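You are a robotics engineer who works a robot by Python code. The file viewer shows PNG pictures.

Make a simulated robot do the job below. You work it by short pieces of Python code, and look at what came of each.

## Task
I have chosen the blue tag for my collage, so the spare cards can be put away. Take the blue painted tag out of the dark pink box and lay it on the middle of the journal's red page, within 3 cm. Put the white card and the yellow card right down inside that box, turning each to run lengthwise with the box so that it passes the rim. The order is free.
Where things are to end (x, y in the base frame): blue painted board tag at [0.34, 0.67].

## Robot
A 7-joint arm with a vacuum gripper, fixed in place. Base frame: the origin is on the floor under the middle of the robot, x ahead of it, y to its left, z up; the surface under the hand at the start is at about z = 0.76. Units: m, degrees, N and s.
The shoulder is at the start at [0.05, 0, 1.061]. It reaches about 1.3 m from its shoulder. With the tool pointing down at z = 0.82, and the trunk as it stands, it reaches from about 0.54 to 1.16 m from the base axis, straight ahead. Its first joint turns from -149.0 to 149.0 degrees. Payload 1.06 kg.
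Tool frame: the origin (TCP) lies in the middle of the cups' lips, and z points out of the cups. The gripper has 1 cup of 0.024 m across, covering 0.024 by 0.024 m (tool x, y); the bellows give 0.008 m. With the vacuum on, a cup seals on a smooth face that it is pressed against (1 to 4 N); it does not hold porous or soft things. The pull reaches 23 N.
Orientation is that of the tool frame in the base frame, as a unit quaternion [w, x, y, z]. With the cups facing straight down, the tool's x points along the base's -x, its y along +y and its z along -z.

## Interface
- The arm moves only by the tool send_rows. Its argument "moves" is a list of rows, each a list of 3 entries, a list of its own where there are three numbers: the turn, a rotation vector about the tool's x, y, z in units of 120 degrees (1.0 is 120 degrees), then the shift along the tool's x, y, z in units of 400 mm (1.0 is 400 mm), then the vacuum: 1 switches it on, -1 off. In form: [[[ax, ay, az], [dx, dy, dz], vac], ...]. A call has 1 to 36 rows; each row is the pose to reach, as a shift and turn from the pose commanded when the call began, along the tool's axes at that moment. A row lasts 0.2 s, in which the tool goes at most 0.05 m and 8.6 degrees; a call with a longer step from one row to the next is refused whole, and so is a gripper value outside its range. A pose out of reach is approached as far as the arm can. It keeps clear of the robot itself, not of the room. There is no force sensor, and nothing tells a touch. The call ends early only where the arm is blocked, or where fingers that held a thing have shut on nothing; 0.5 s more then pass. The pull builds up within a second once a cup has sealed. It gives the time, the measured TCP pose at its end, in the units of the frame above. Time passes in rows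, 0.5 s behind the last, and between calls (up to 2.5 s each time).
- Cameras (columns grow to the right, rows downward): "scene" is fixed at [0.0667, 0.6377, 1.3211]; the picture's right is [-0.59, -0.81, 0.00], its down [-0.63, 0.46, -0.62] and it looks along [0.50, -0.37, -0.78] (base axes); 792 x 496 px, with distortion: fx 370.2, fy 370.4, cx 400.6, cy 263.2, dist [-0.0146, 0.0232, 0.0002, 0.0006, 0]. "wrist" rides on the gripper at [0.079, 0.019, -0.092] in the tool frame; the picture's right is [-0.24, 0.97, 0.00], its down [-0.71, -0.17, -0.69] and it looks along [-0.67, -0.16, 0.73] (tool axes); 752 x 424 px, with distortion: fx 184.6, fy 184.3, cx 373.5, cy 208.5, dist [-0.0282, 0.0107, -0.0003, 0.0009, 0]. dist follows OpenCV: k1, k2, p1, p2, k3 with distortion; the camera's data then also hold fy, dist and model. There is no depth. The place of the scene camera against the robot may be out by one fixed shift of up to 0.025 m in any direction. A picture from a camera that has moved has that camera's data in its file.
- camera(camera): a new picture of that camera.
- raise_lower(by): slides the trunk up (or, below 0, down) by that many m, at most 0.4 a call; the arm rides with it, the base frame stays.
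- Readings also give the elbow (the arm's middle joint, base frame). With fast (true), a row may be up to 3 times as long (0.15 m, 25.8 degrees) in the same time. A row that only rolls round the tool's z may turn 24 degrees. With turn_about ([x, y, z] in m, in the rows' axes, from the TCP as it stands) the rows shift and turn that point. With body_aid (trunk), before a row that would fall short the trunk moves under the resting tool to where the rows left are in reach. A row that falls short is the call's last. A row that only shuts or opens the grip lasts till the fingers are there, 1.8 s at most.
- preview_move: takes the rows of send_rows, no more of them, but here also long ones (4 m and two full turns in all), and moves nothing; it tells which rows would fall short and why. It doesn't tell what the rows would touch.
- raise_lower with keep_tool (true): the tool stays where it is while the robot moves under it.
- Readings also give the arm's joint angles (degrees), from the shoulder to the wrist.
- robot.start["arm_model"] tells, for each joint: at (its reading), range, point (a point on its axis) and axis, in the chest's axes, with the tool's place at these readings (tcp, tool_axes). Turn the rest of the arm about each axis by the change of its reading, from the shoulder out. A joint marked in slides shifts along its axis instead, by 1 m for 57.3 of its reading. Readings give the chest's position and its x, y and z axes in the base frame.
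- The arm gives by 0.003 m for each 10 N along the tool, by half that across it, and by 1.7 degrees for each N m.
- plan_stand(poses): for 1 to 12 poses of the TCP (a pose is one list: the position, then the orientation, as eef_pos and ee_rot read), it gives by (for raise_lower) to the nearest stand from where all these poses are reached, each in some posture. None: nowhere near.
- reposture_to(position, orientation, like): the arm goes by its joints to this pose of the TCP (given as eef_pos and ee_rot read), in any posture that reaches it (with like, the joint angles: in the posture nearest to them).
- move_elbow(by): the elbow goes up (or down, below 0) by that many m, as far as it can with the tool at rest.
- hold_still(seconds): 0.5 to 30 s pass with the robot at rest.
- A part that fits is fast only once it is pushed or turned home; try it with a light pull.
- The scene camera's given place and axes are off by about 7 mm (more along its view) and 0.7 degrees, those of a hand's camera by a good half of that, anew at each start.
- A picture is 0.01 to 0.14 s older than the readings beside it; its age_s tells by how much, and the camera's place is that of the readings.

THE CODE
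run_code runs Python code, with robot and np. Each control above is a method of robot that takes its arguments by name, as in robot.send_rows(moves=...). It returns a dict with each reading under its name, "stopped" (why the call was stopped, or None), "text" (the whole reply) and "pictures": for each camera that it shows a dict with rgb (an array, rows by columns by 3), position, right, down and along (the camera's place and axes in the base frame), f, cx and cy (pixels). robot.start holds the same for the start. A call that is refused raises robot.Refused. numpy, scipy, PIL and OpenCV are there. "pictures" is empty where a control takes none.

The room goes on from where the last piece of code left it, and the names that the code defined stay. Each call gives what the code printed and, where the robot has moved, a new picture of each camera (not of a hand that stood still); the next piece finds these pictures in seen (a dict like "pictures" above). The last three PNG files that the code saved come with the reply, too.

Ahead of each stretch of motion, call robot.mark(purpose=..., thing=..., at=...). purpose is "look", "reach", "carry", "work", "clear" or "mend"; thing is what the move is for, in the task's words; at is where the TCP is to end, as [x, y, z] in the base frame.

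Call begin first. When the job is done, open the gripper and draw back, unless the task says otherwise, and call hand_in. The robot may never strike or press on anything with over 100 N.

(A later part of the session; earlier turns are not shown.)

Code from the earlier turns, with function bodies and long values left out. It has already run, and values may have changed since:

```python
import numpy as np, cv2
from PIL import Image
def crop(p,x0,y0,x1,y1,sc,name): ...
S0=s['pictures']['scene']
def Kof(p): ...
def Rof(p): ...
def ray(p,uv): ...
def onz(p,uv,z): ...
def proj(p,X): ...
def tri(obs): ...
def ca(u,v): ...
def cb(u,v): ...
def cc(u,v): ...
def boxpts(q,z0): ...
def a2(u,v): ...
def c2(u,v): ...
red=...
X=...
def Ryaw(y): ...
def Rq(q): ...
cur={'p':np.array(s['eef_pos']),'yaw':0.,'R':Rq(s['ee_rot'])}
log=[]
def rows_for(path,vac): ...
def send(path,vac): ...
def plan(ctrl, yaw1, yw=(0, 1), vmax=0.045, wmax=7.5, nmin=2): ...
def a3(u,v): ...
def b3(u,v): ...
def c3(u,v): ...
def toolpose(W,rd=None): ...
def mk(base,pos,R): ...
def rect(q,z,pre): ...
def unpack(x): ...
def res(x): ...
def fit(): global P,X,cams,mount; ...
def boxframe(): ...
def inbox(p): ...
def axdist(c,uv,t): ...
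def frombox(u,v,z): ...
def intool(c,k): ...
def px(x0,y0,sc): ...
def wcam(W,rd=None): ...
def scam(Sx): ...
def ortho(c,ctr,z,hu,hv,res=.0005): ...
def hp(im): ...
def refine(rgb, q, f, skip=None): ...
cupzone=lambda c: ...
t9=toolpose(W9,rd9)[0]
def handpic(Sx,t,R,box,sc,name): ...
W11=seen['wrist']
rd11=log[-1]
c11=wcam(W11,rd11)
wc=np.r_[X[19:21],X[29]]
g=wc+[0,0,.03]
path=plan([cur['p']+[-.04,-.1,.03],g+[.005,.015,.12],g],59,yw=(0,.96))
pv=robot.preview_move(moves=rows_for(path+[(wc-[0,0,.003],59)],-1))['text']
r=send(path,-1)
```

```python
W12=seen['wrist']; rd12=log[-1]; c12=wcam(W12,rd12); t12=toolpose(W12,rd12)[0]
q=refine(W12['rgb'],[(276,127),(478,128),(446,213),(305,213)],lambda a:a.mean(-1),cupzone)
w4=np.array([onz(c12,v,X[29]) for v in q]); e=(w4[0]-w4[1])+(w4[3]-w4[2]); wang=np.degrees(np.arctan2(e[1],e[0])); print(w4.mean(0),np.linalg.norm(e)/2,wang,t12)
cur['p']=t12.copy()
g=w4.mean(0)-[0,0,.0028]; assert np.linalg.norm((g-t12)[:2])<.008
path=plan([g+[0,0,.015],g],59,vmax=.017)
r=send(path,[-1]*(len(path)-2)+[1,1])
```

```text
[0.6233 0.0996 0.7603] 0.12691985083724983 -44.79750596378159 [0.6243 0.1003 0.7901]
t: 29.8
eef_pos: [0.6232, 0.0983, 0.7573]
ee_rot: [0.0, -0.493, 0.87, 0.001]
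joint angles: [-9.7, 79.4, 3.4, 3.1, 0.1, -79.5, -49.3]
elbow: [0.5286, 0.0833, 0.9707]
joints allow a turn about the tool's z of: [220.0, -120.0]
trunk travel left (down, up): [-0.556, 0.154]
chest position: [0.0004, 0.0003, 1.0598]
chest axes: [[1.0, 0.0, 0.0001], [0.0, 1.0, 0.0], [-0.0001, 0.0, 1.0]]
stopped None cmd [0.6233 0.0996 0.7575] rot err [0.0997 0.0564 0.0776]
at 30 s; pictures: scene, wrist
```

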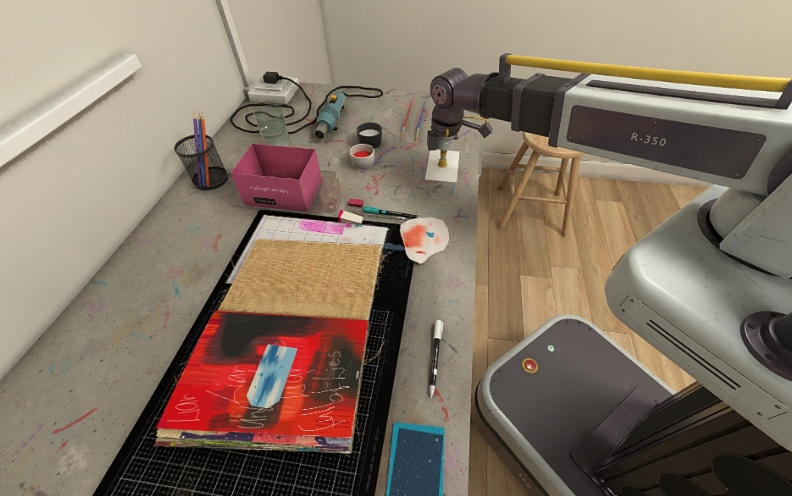

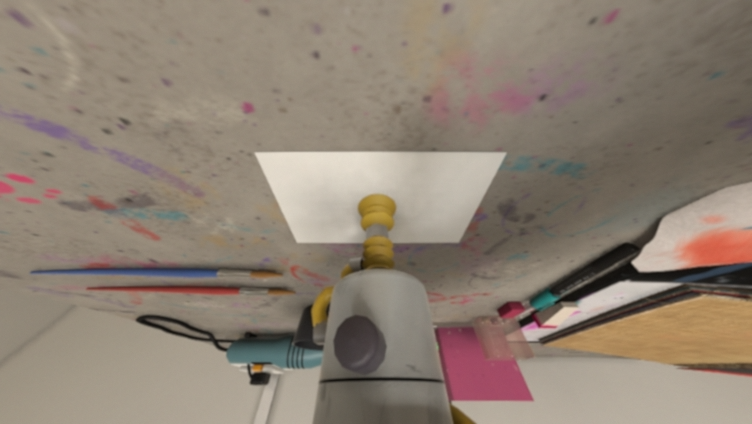

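```python
robot.mark(purpose='carry',thing='white card',at=frombox(-.001,-.002,.769).tolist())
p0=cur['p']
path=plan([p0+[0,0,.12],p0+[.02,.06,.16],frombox(-.05,.02,.915),frombox(-.001,-.002,.875)],-31,yw=(.05,.97))
for p,y in path: print(inbox(p),round(y))
print(robot.preview_move(moves=rows_for(path,1))['text'])
r=send(path,1)
W14=robot.camera(camera='wrist')['pictures']['wrist']; rd14=r; c14=wcam(W14,r); t14=toolpose(W14,r)[0]; print('tcp',inbox(t14))
q=refine(W14['rgb'],[(255,152),(505,152),(459,242),(297,242)],lambda a:a.mean(-1),cupzone); print(q)
cc4=np.array([inbox(onz(c14,v,t14[2]+.001)) for v in q]); print(cc4,cc4.mean(0))
crop(W14,230,70,520,250,5,'a.png')
im=np.array(Image.open('a.png'))
for k in('rNL','rNR','bNL','bNR','rFL','rFR'):
    uv=(proj(c14,P[k])[0]+.5-[230,70])*5; cv2.circle(im,tuple(uv.round().astype(int)),3,(0,255,0),-1)
Image.fromarray(im).save('a.png')
```

```text
[-0.3557  0.161   0.7717] 59
[-0.3523  0.1594  0.7998] 57
[-0.3371  0.1521  0.8383] 50
[-0.3133  0.1409  0.8634] 43
[-0.2876  0.129   0.8784] 36
[-0.2621  0.1172  0.8878] 29
[-0.237   0.1056  0.894 ] 22
[-0.2121  0.0941  0.8982] 15
[-0.187   0.0826  0.9007] 8
[-0.1614  0.0709  0.902 ] 1
[-0.1348  0.0587  0.9021] -7
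[-0.1062  0.0457  0.9008] -14
[-0.0742  0.0312  0.8975] -21
[-0.037   0.0143  0.8904] -28
[-0.0123  0.0031  0.8818] -31
[-0.001 -0.002  0.875] -31
every row is in reach
t: 34.2
eef_pos: [0.7569, 0.4632, 0.8775]
ee_rot: [-0.001, 0.265, 0.964, 0.001]
joint angles: [-33.2, 90.6, 10.6, 10.3, 0.2, -90.6, 63.9]
elbow: [0.673, 0.4103, 1.07]
joints allow a turn about the tool's z of: [100.0, -230.0]
trunk travel left (down, up): [-0.556, 0.154]
chest position: [0.0005, 0.0004, 1.0598]
chest axes: [[1.0, 0.0, 0.0], [0.0, 1.0, -0.0001], [0.0, 0.0001, 1.0]]
stopped None cmd [0.7573 0.4667 0.875 ] rot err [0.1411 0.0798 0.2585]
tcp [-0.0036  0.0002  0.8771]
[[253.8669 149.9544]
 [506.8586 150.6643]
 [457.9958 241.8684]
 [296.4138 241.9537]]
[[-0.0661 -0.0383  0.8781]
 [ 0.0618 -0.0389  0.8781]
 [ 0.0616  0.0377  0.8781]
 [-0.0659  0.0387  0.8781]] [-0.0022 -0.0002  0.8781]
at 34 s; pictures: scene, wrist, a.png
```

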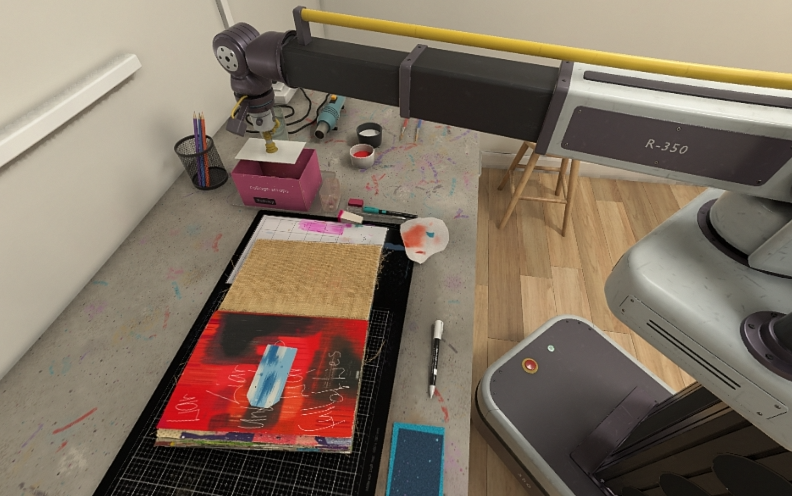

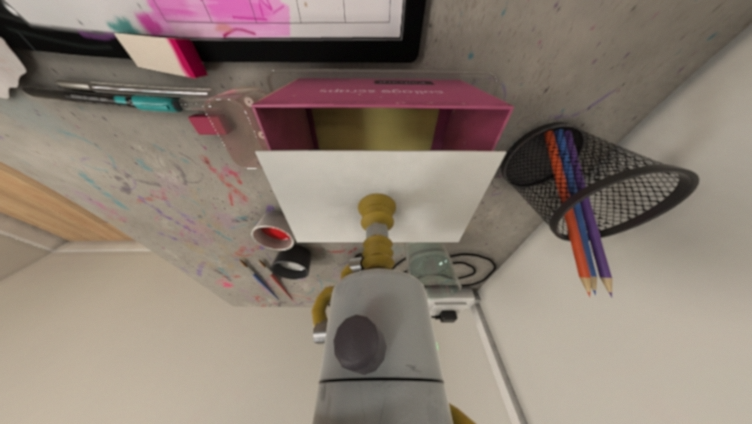

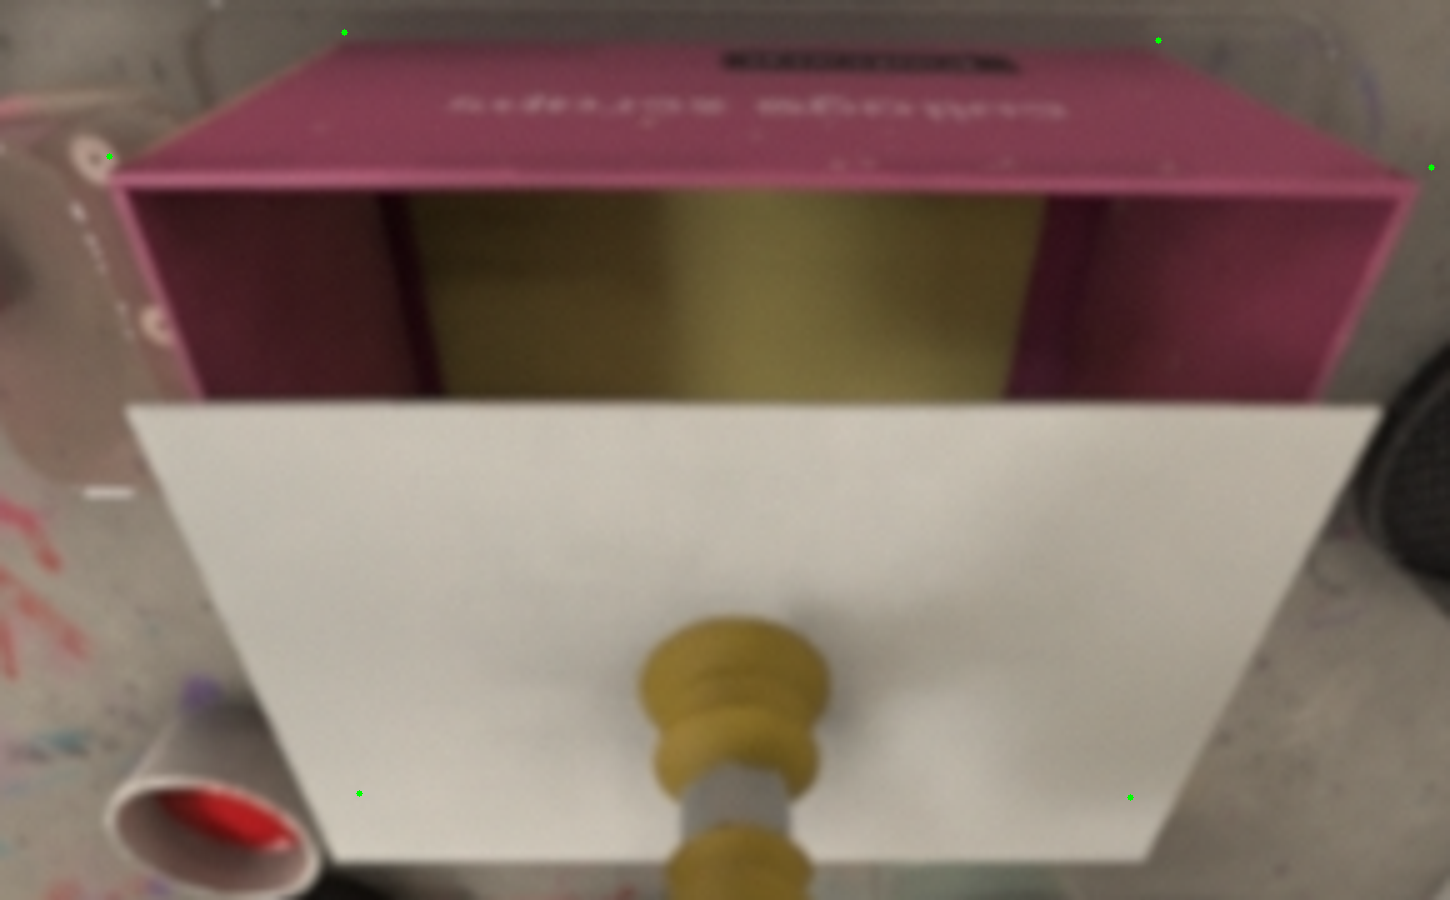

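```python
cur['p']=t14.copy()
g=frombox(-.001,-.001,.769)
path=plan([g+[0,0,.1],g+[0,0,.09],g],-31,vmax=.025)
r=send(path+[path[-1]]*2,[1]*(len(path)+1)+[-1])
print(inbox(toolpose(robot.camera(camera='wrist')['pictures']['wrist'],r)[0]))
```

```text
t: 37.3
eef_pos: [0.7573, 0.4662, 0.7672]
ee_rot: [-0.001, 0.265, 0.964, 0.001]
joint angles: [-33.3, 83.2, 10.9, 10.6, 0.2, -83.2, 64.0]
elbow: [0.6731, 0.4109, 0.9706]
joints allow a turn about the tool's z of: [100.0, -230.0]
trunk travel left (down, up): [-0.556, 0.154]
chest position: [0.0005, 0.0004, 1.0598]
chest axes: [[1.0, 0.0, 0.0], [0.0, 1.0, -0.0001], [0.0, 0.0001, 1.0]]
stopped None cmd [0.758  0.4659 0.769 ] rot err [0.1411 0.0798 0.2585]
[-0.001  -0.0014  0.7669]
at 37 s; pictures: scene, wrist
```

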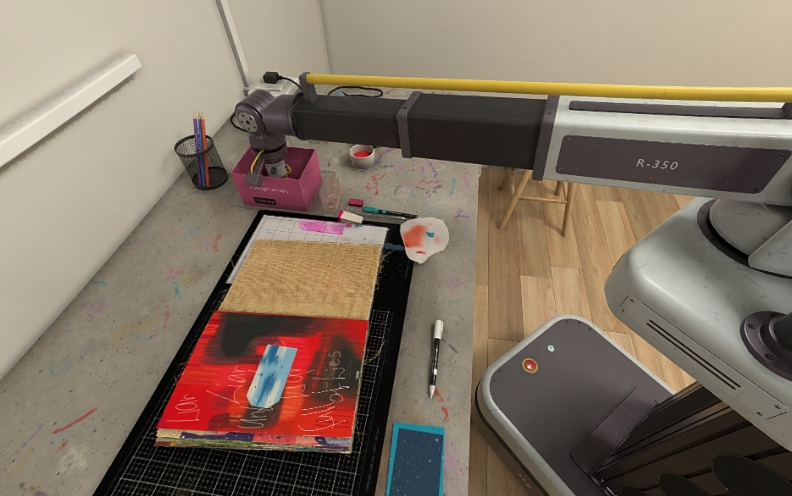

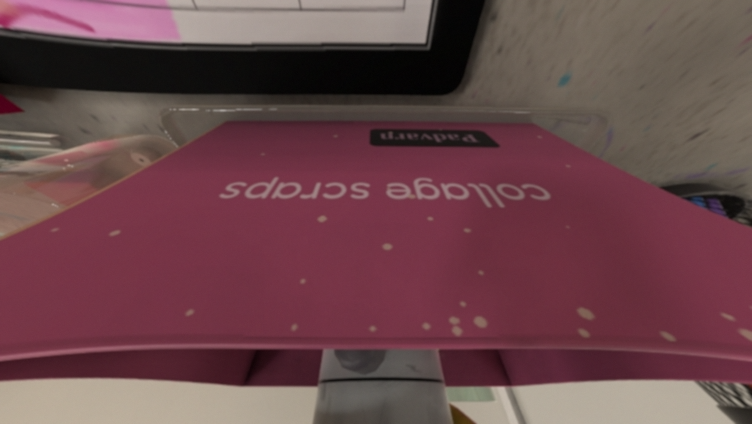

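```python
g=cur['p']+[0,0,.21]
robot.mark(purpose='clear',thing='white card',at=g.tolist())
r=send(plan([g],-31,vmax=.042),-1)
We=robot.camera(camera='wrist')['pictures']['wrist']; Se=robot.camera(camera='scene')['pictures']['scene']; ce=wcam(We,r)
crop(We,280,60,480,210,7,'a.png')
Image.fromarray(np.clip(np.abs(Se['rgb'].astype(int)-S0['rgb'])*3,0,255).astype(np.uint8)).save('b.png')
a=Se['rgb'].astype(int); m=((a[...,2]>110)&(np.abs(a-S0['rgb']).sum(-1)>60)).astype(np.uint8); m[:335]=0;m[415:]=0;m[:,:235]=0;m[:,310:]=0
hull=cv2.convexHull(np.argwhere(m)[:,::-1].astype(np.int32))[:,0]
pp=np.array([onz(cams['S'],v,.805)[:2] for v in hull],np.float32); print('tag',cv2.minAreaRect(pp),'page middle',np.mean([P['red'+k] for k in red],0))
```

```text
t: 39.4
eef_pos: [0.7582, 0.4665, 0.9758]
ee_rot: [-0.001, 0.265, 0.964, 0.001]
joint angles: [-33.3, 97.3, 10.9, 10.6, 0.2, -97.4, 64.1]
elbow: [0.6753, 0.4117, 1.1564]
joints allow a turn about the tool's z of: [100.0, -230.0]
trunk travel left (down, up): [-0.556, 0.154]
chest position: [0.0005, 0.0005, 1.0597]
chest axes: [[1.0, 0.0, 0.0], [0.0, 1.0, -0.0002], [0.0, 0.0002, 1.0]]
stopped None cmd [0.758  0.4659 0.979 ] rot err [0.1411 0.0798 0.2585]
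tag ((0.34204399585723877, 0.6684896945953369), (0.04868904501199722, 0.09251625835895538), 44.726741790771484) page middle [0.3501 0.6604 0.8045]
at 39 s; pictures: scene, wrist, a.png, b.png
```

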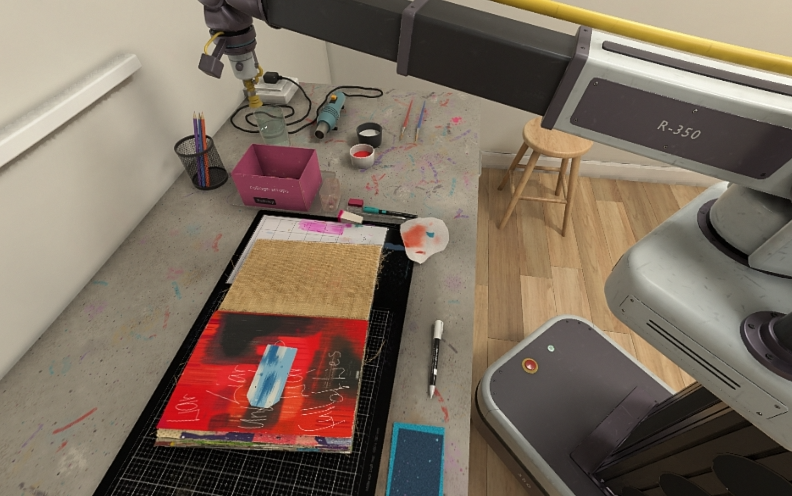

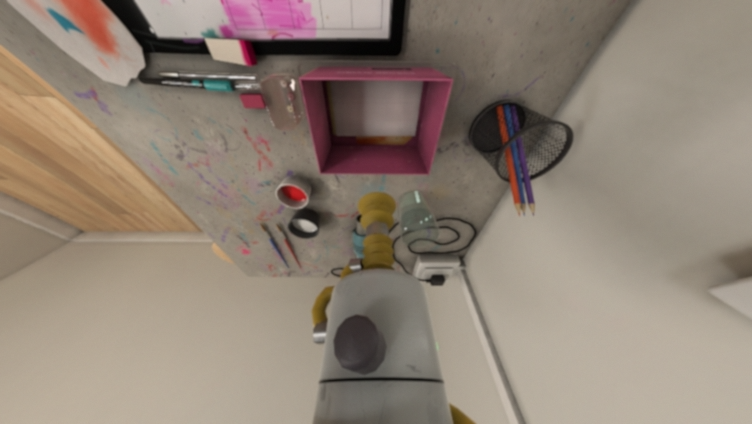

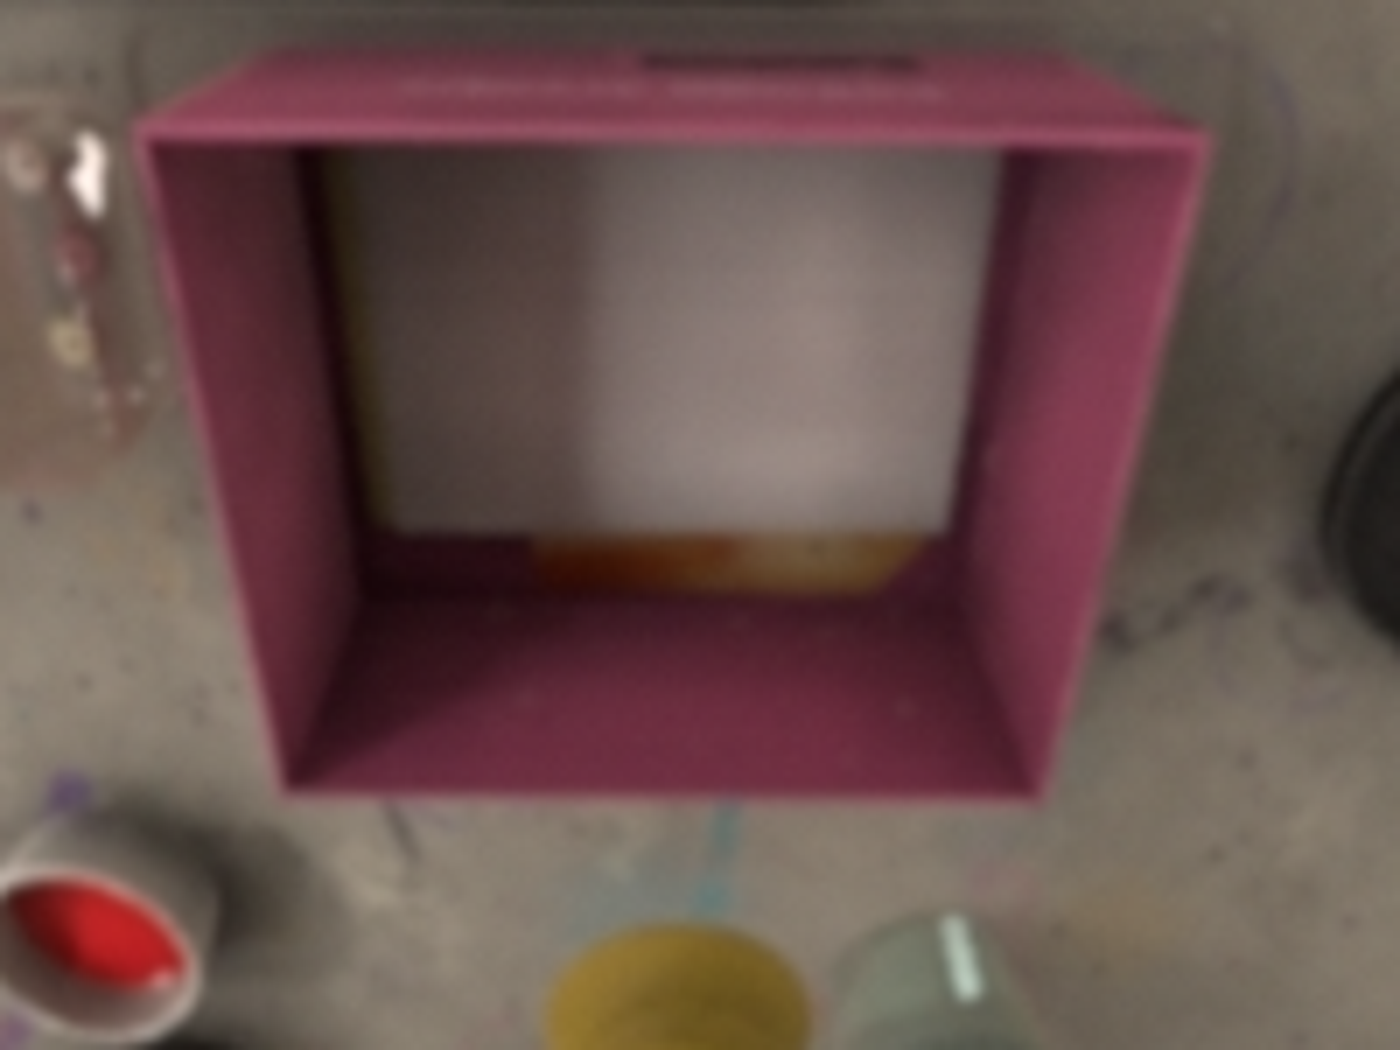

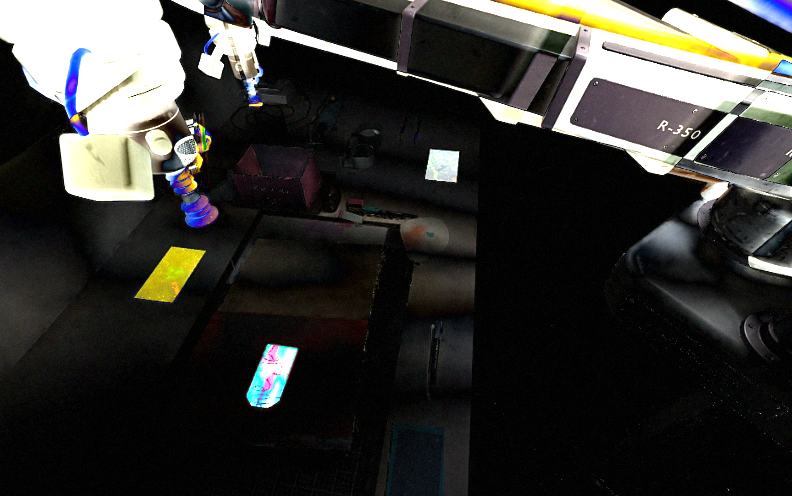

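Request:
hand_in()

```text
Handed in.
```

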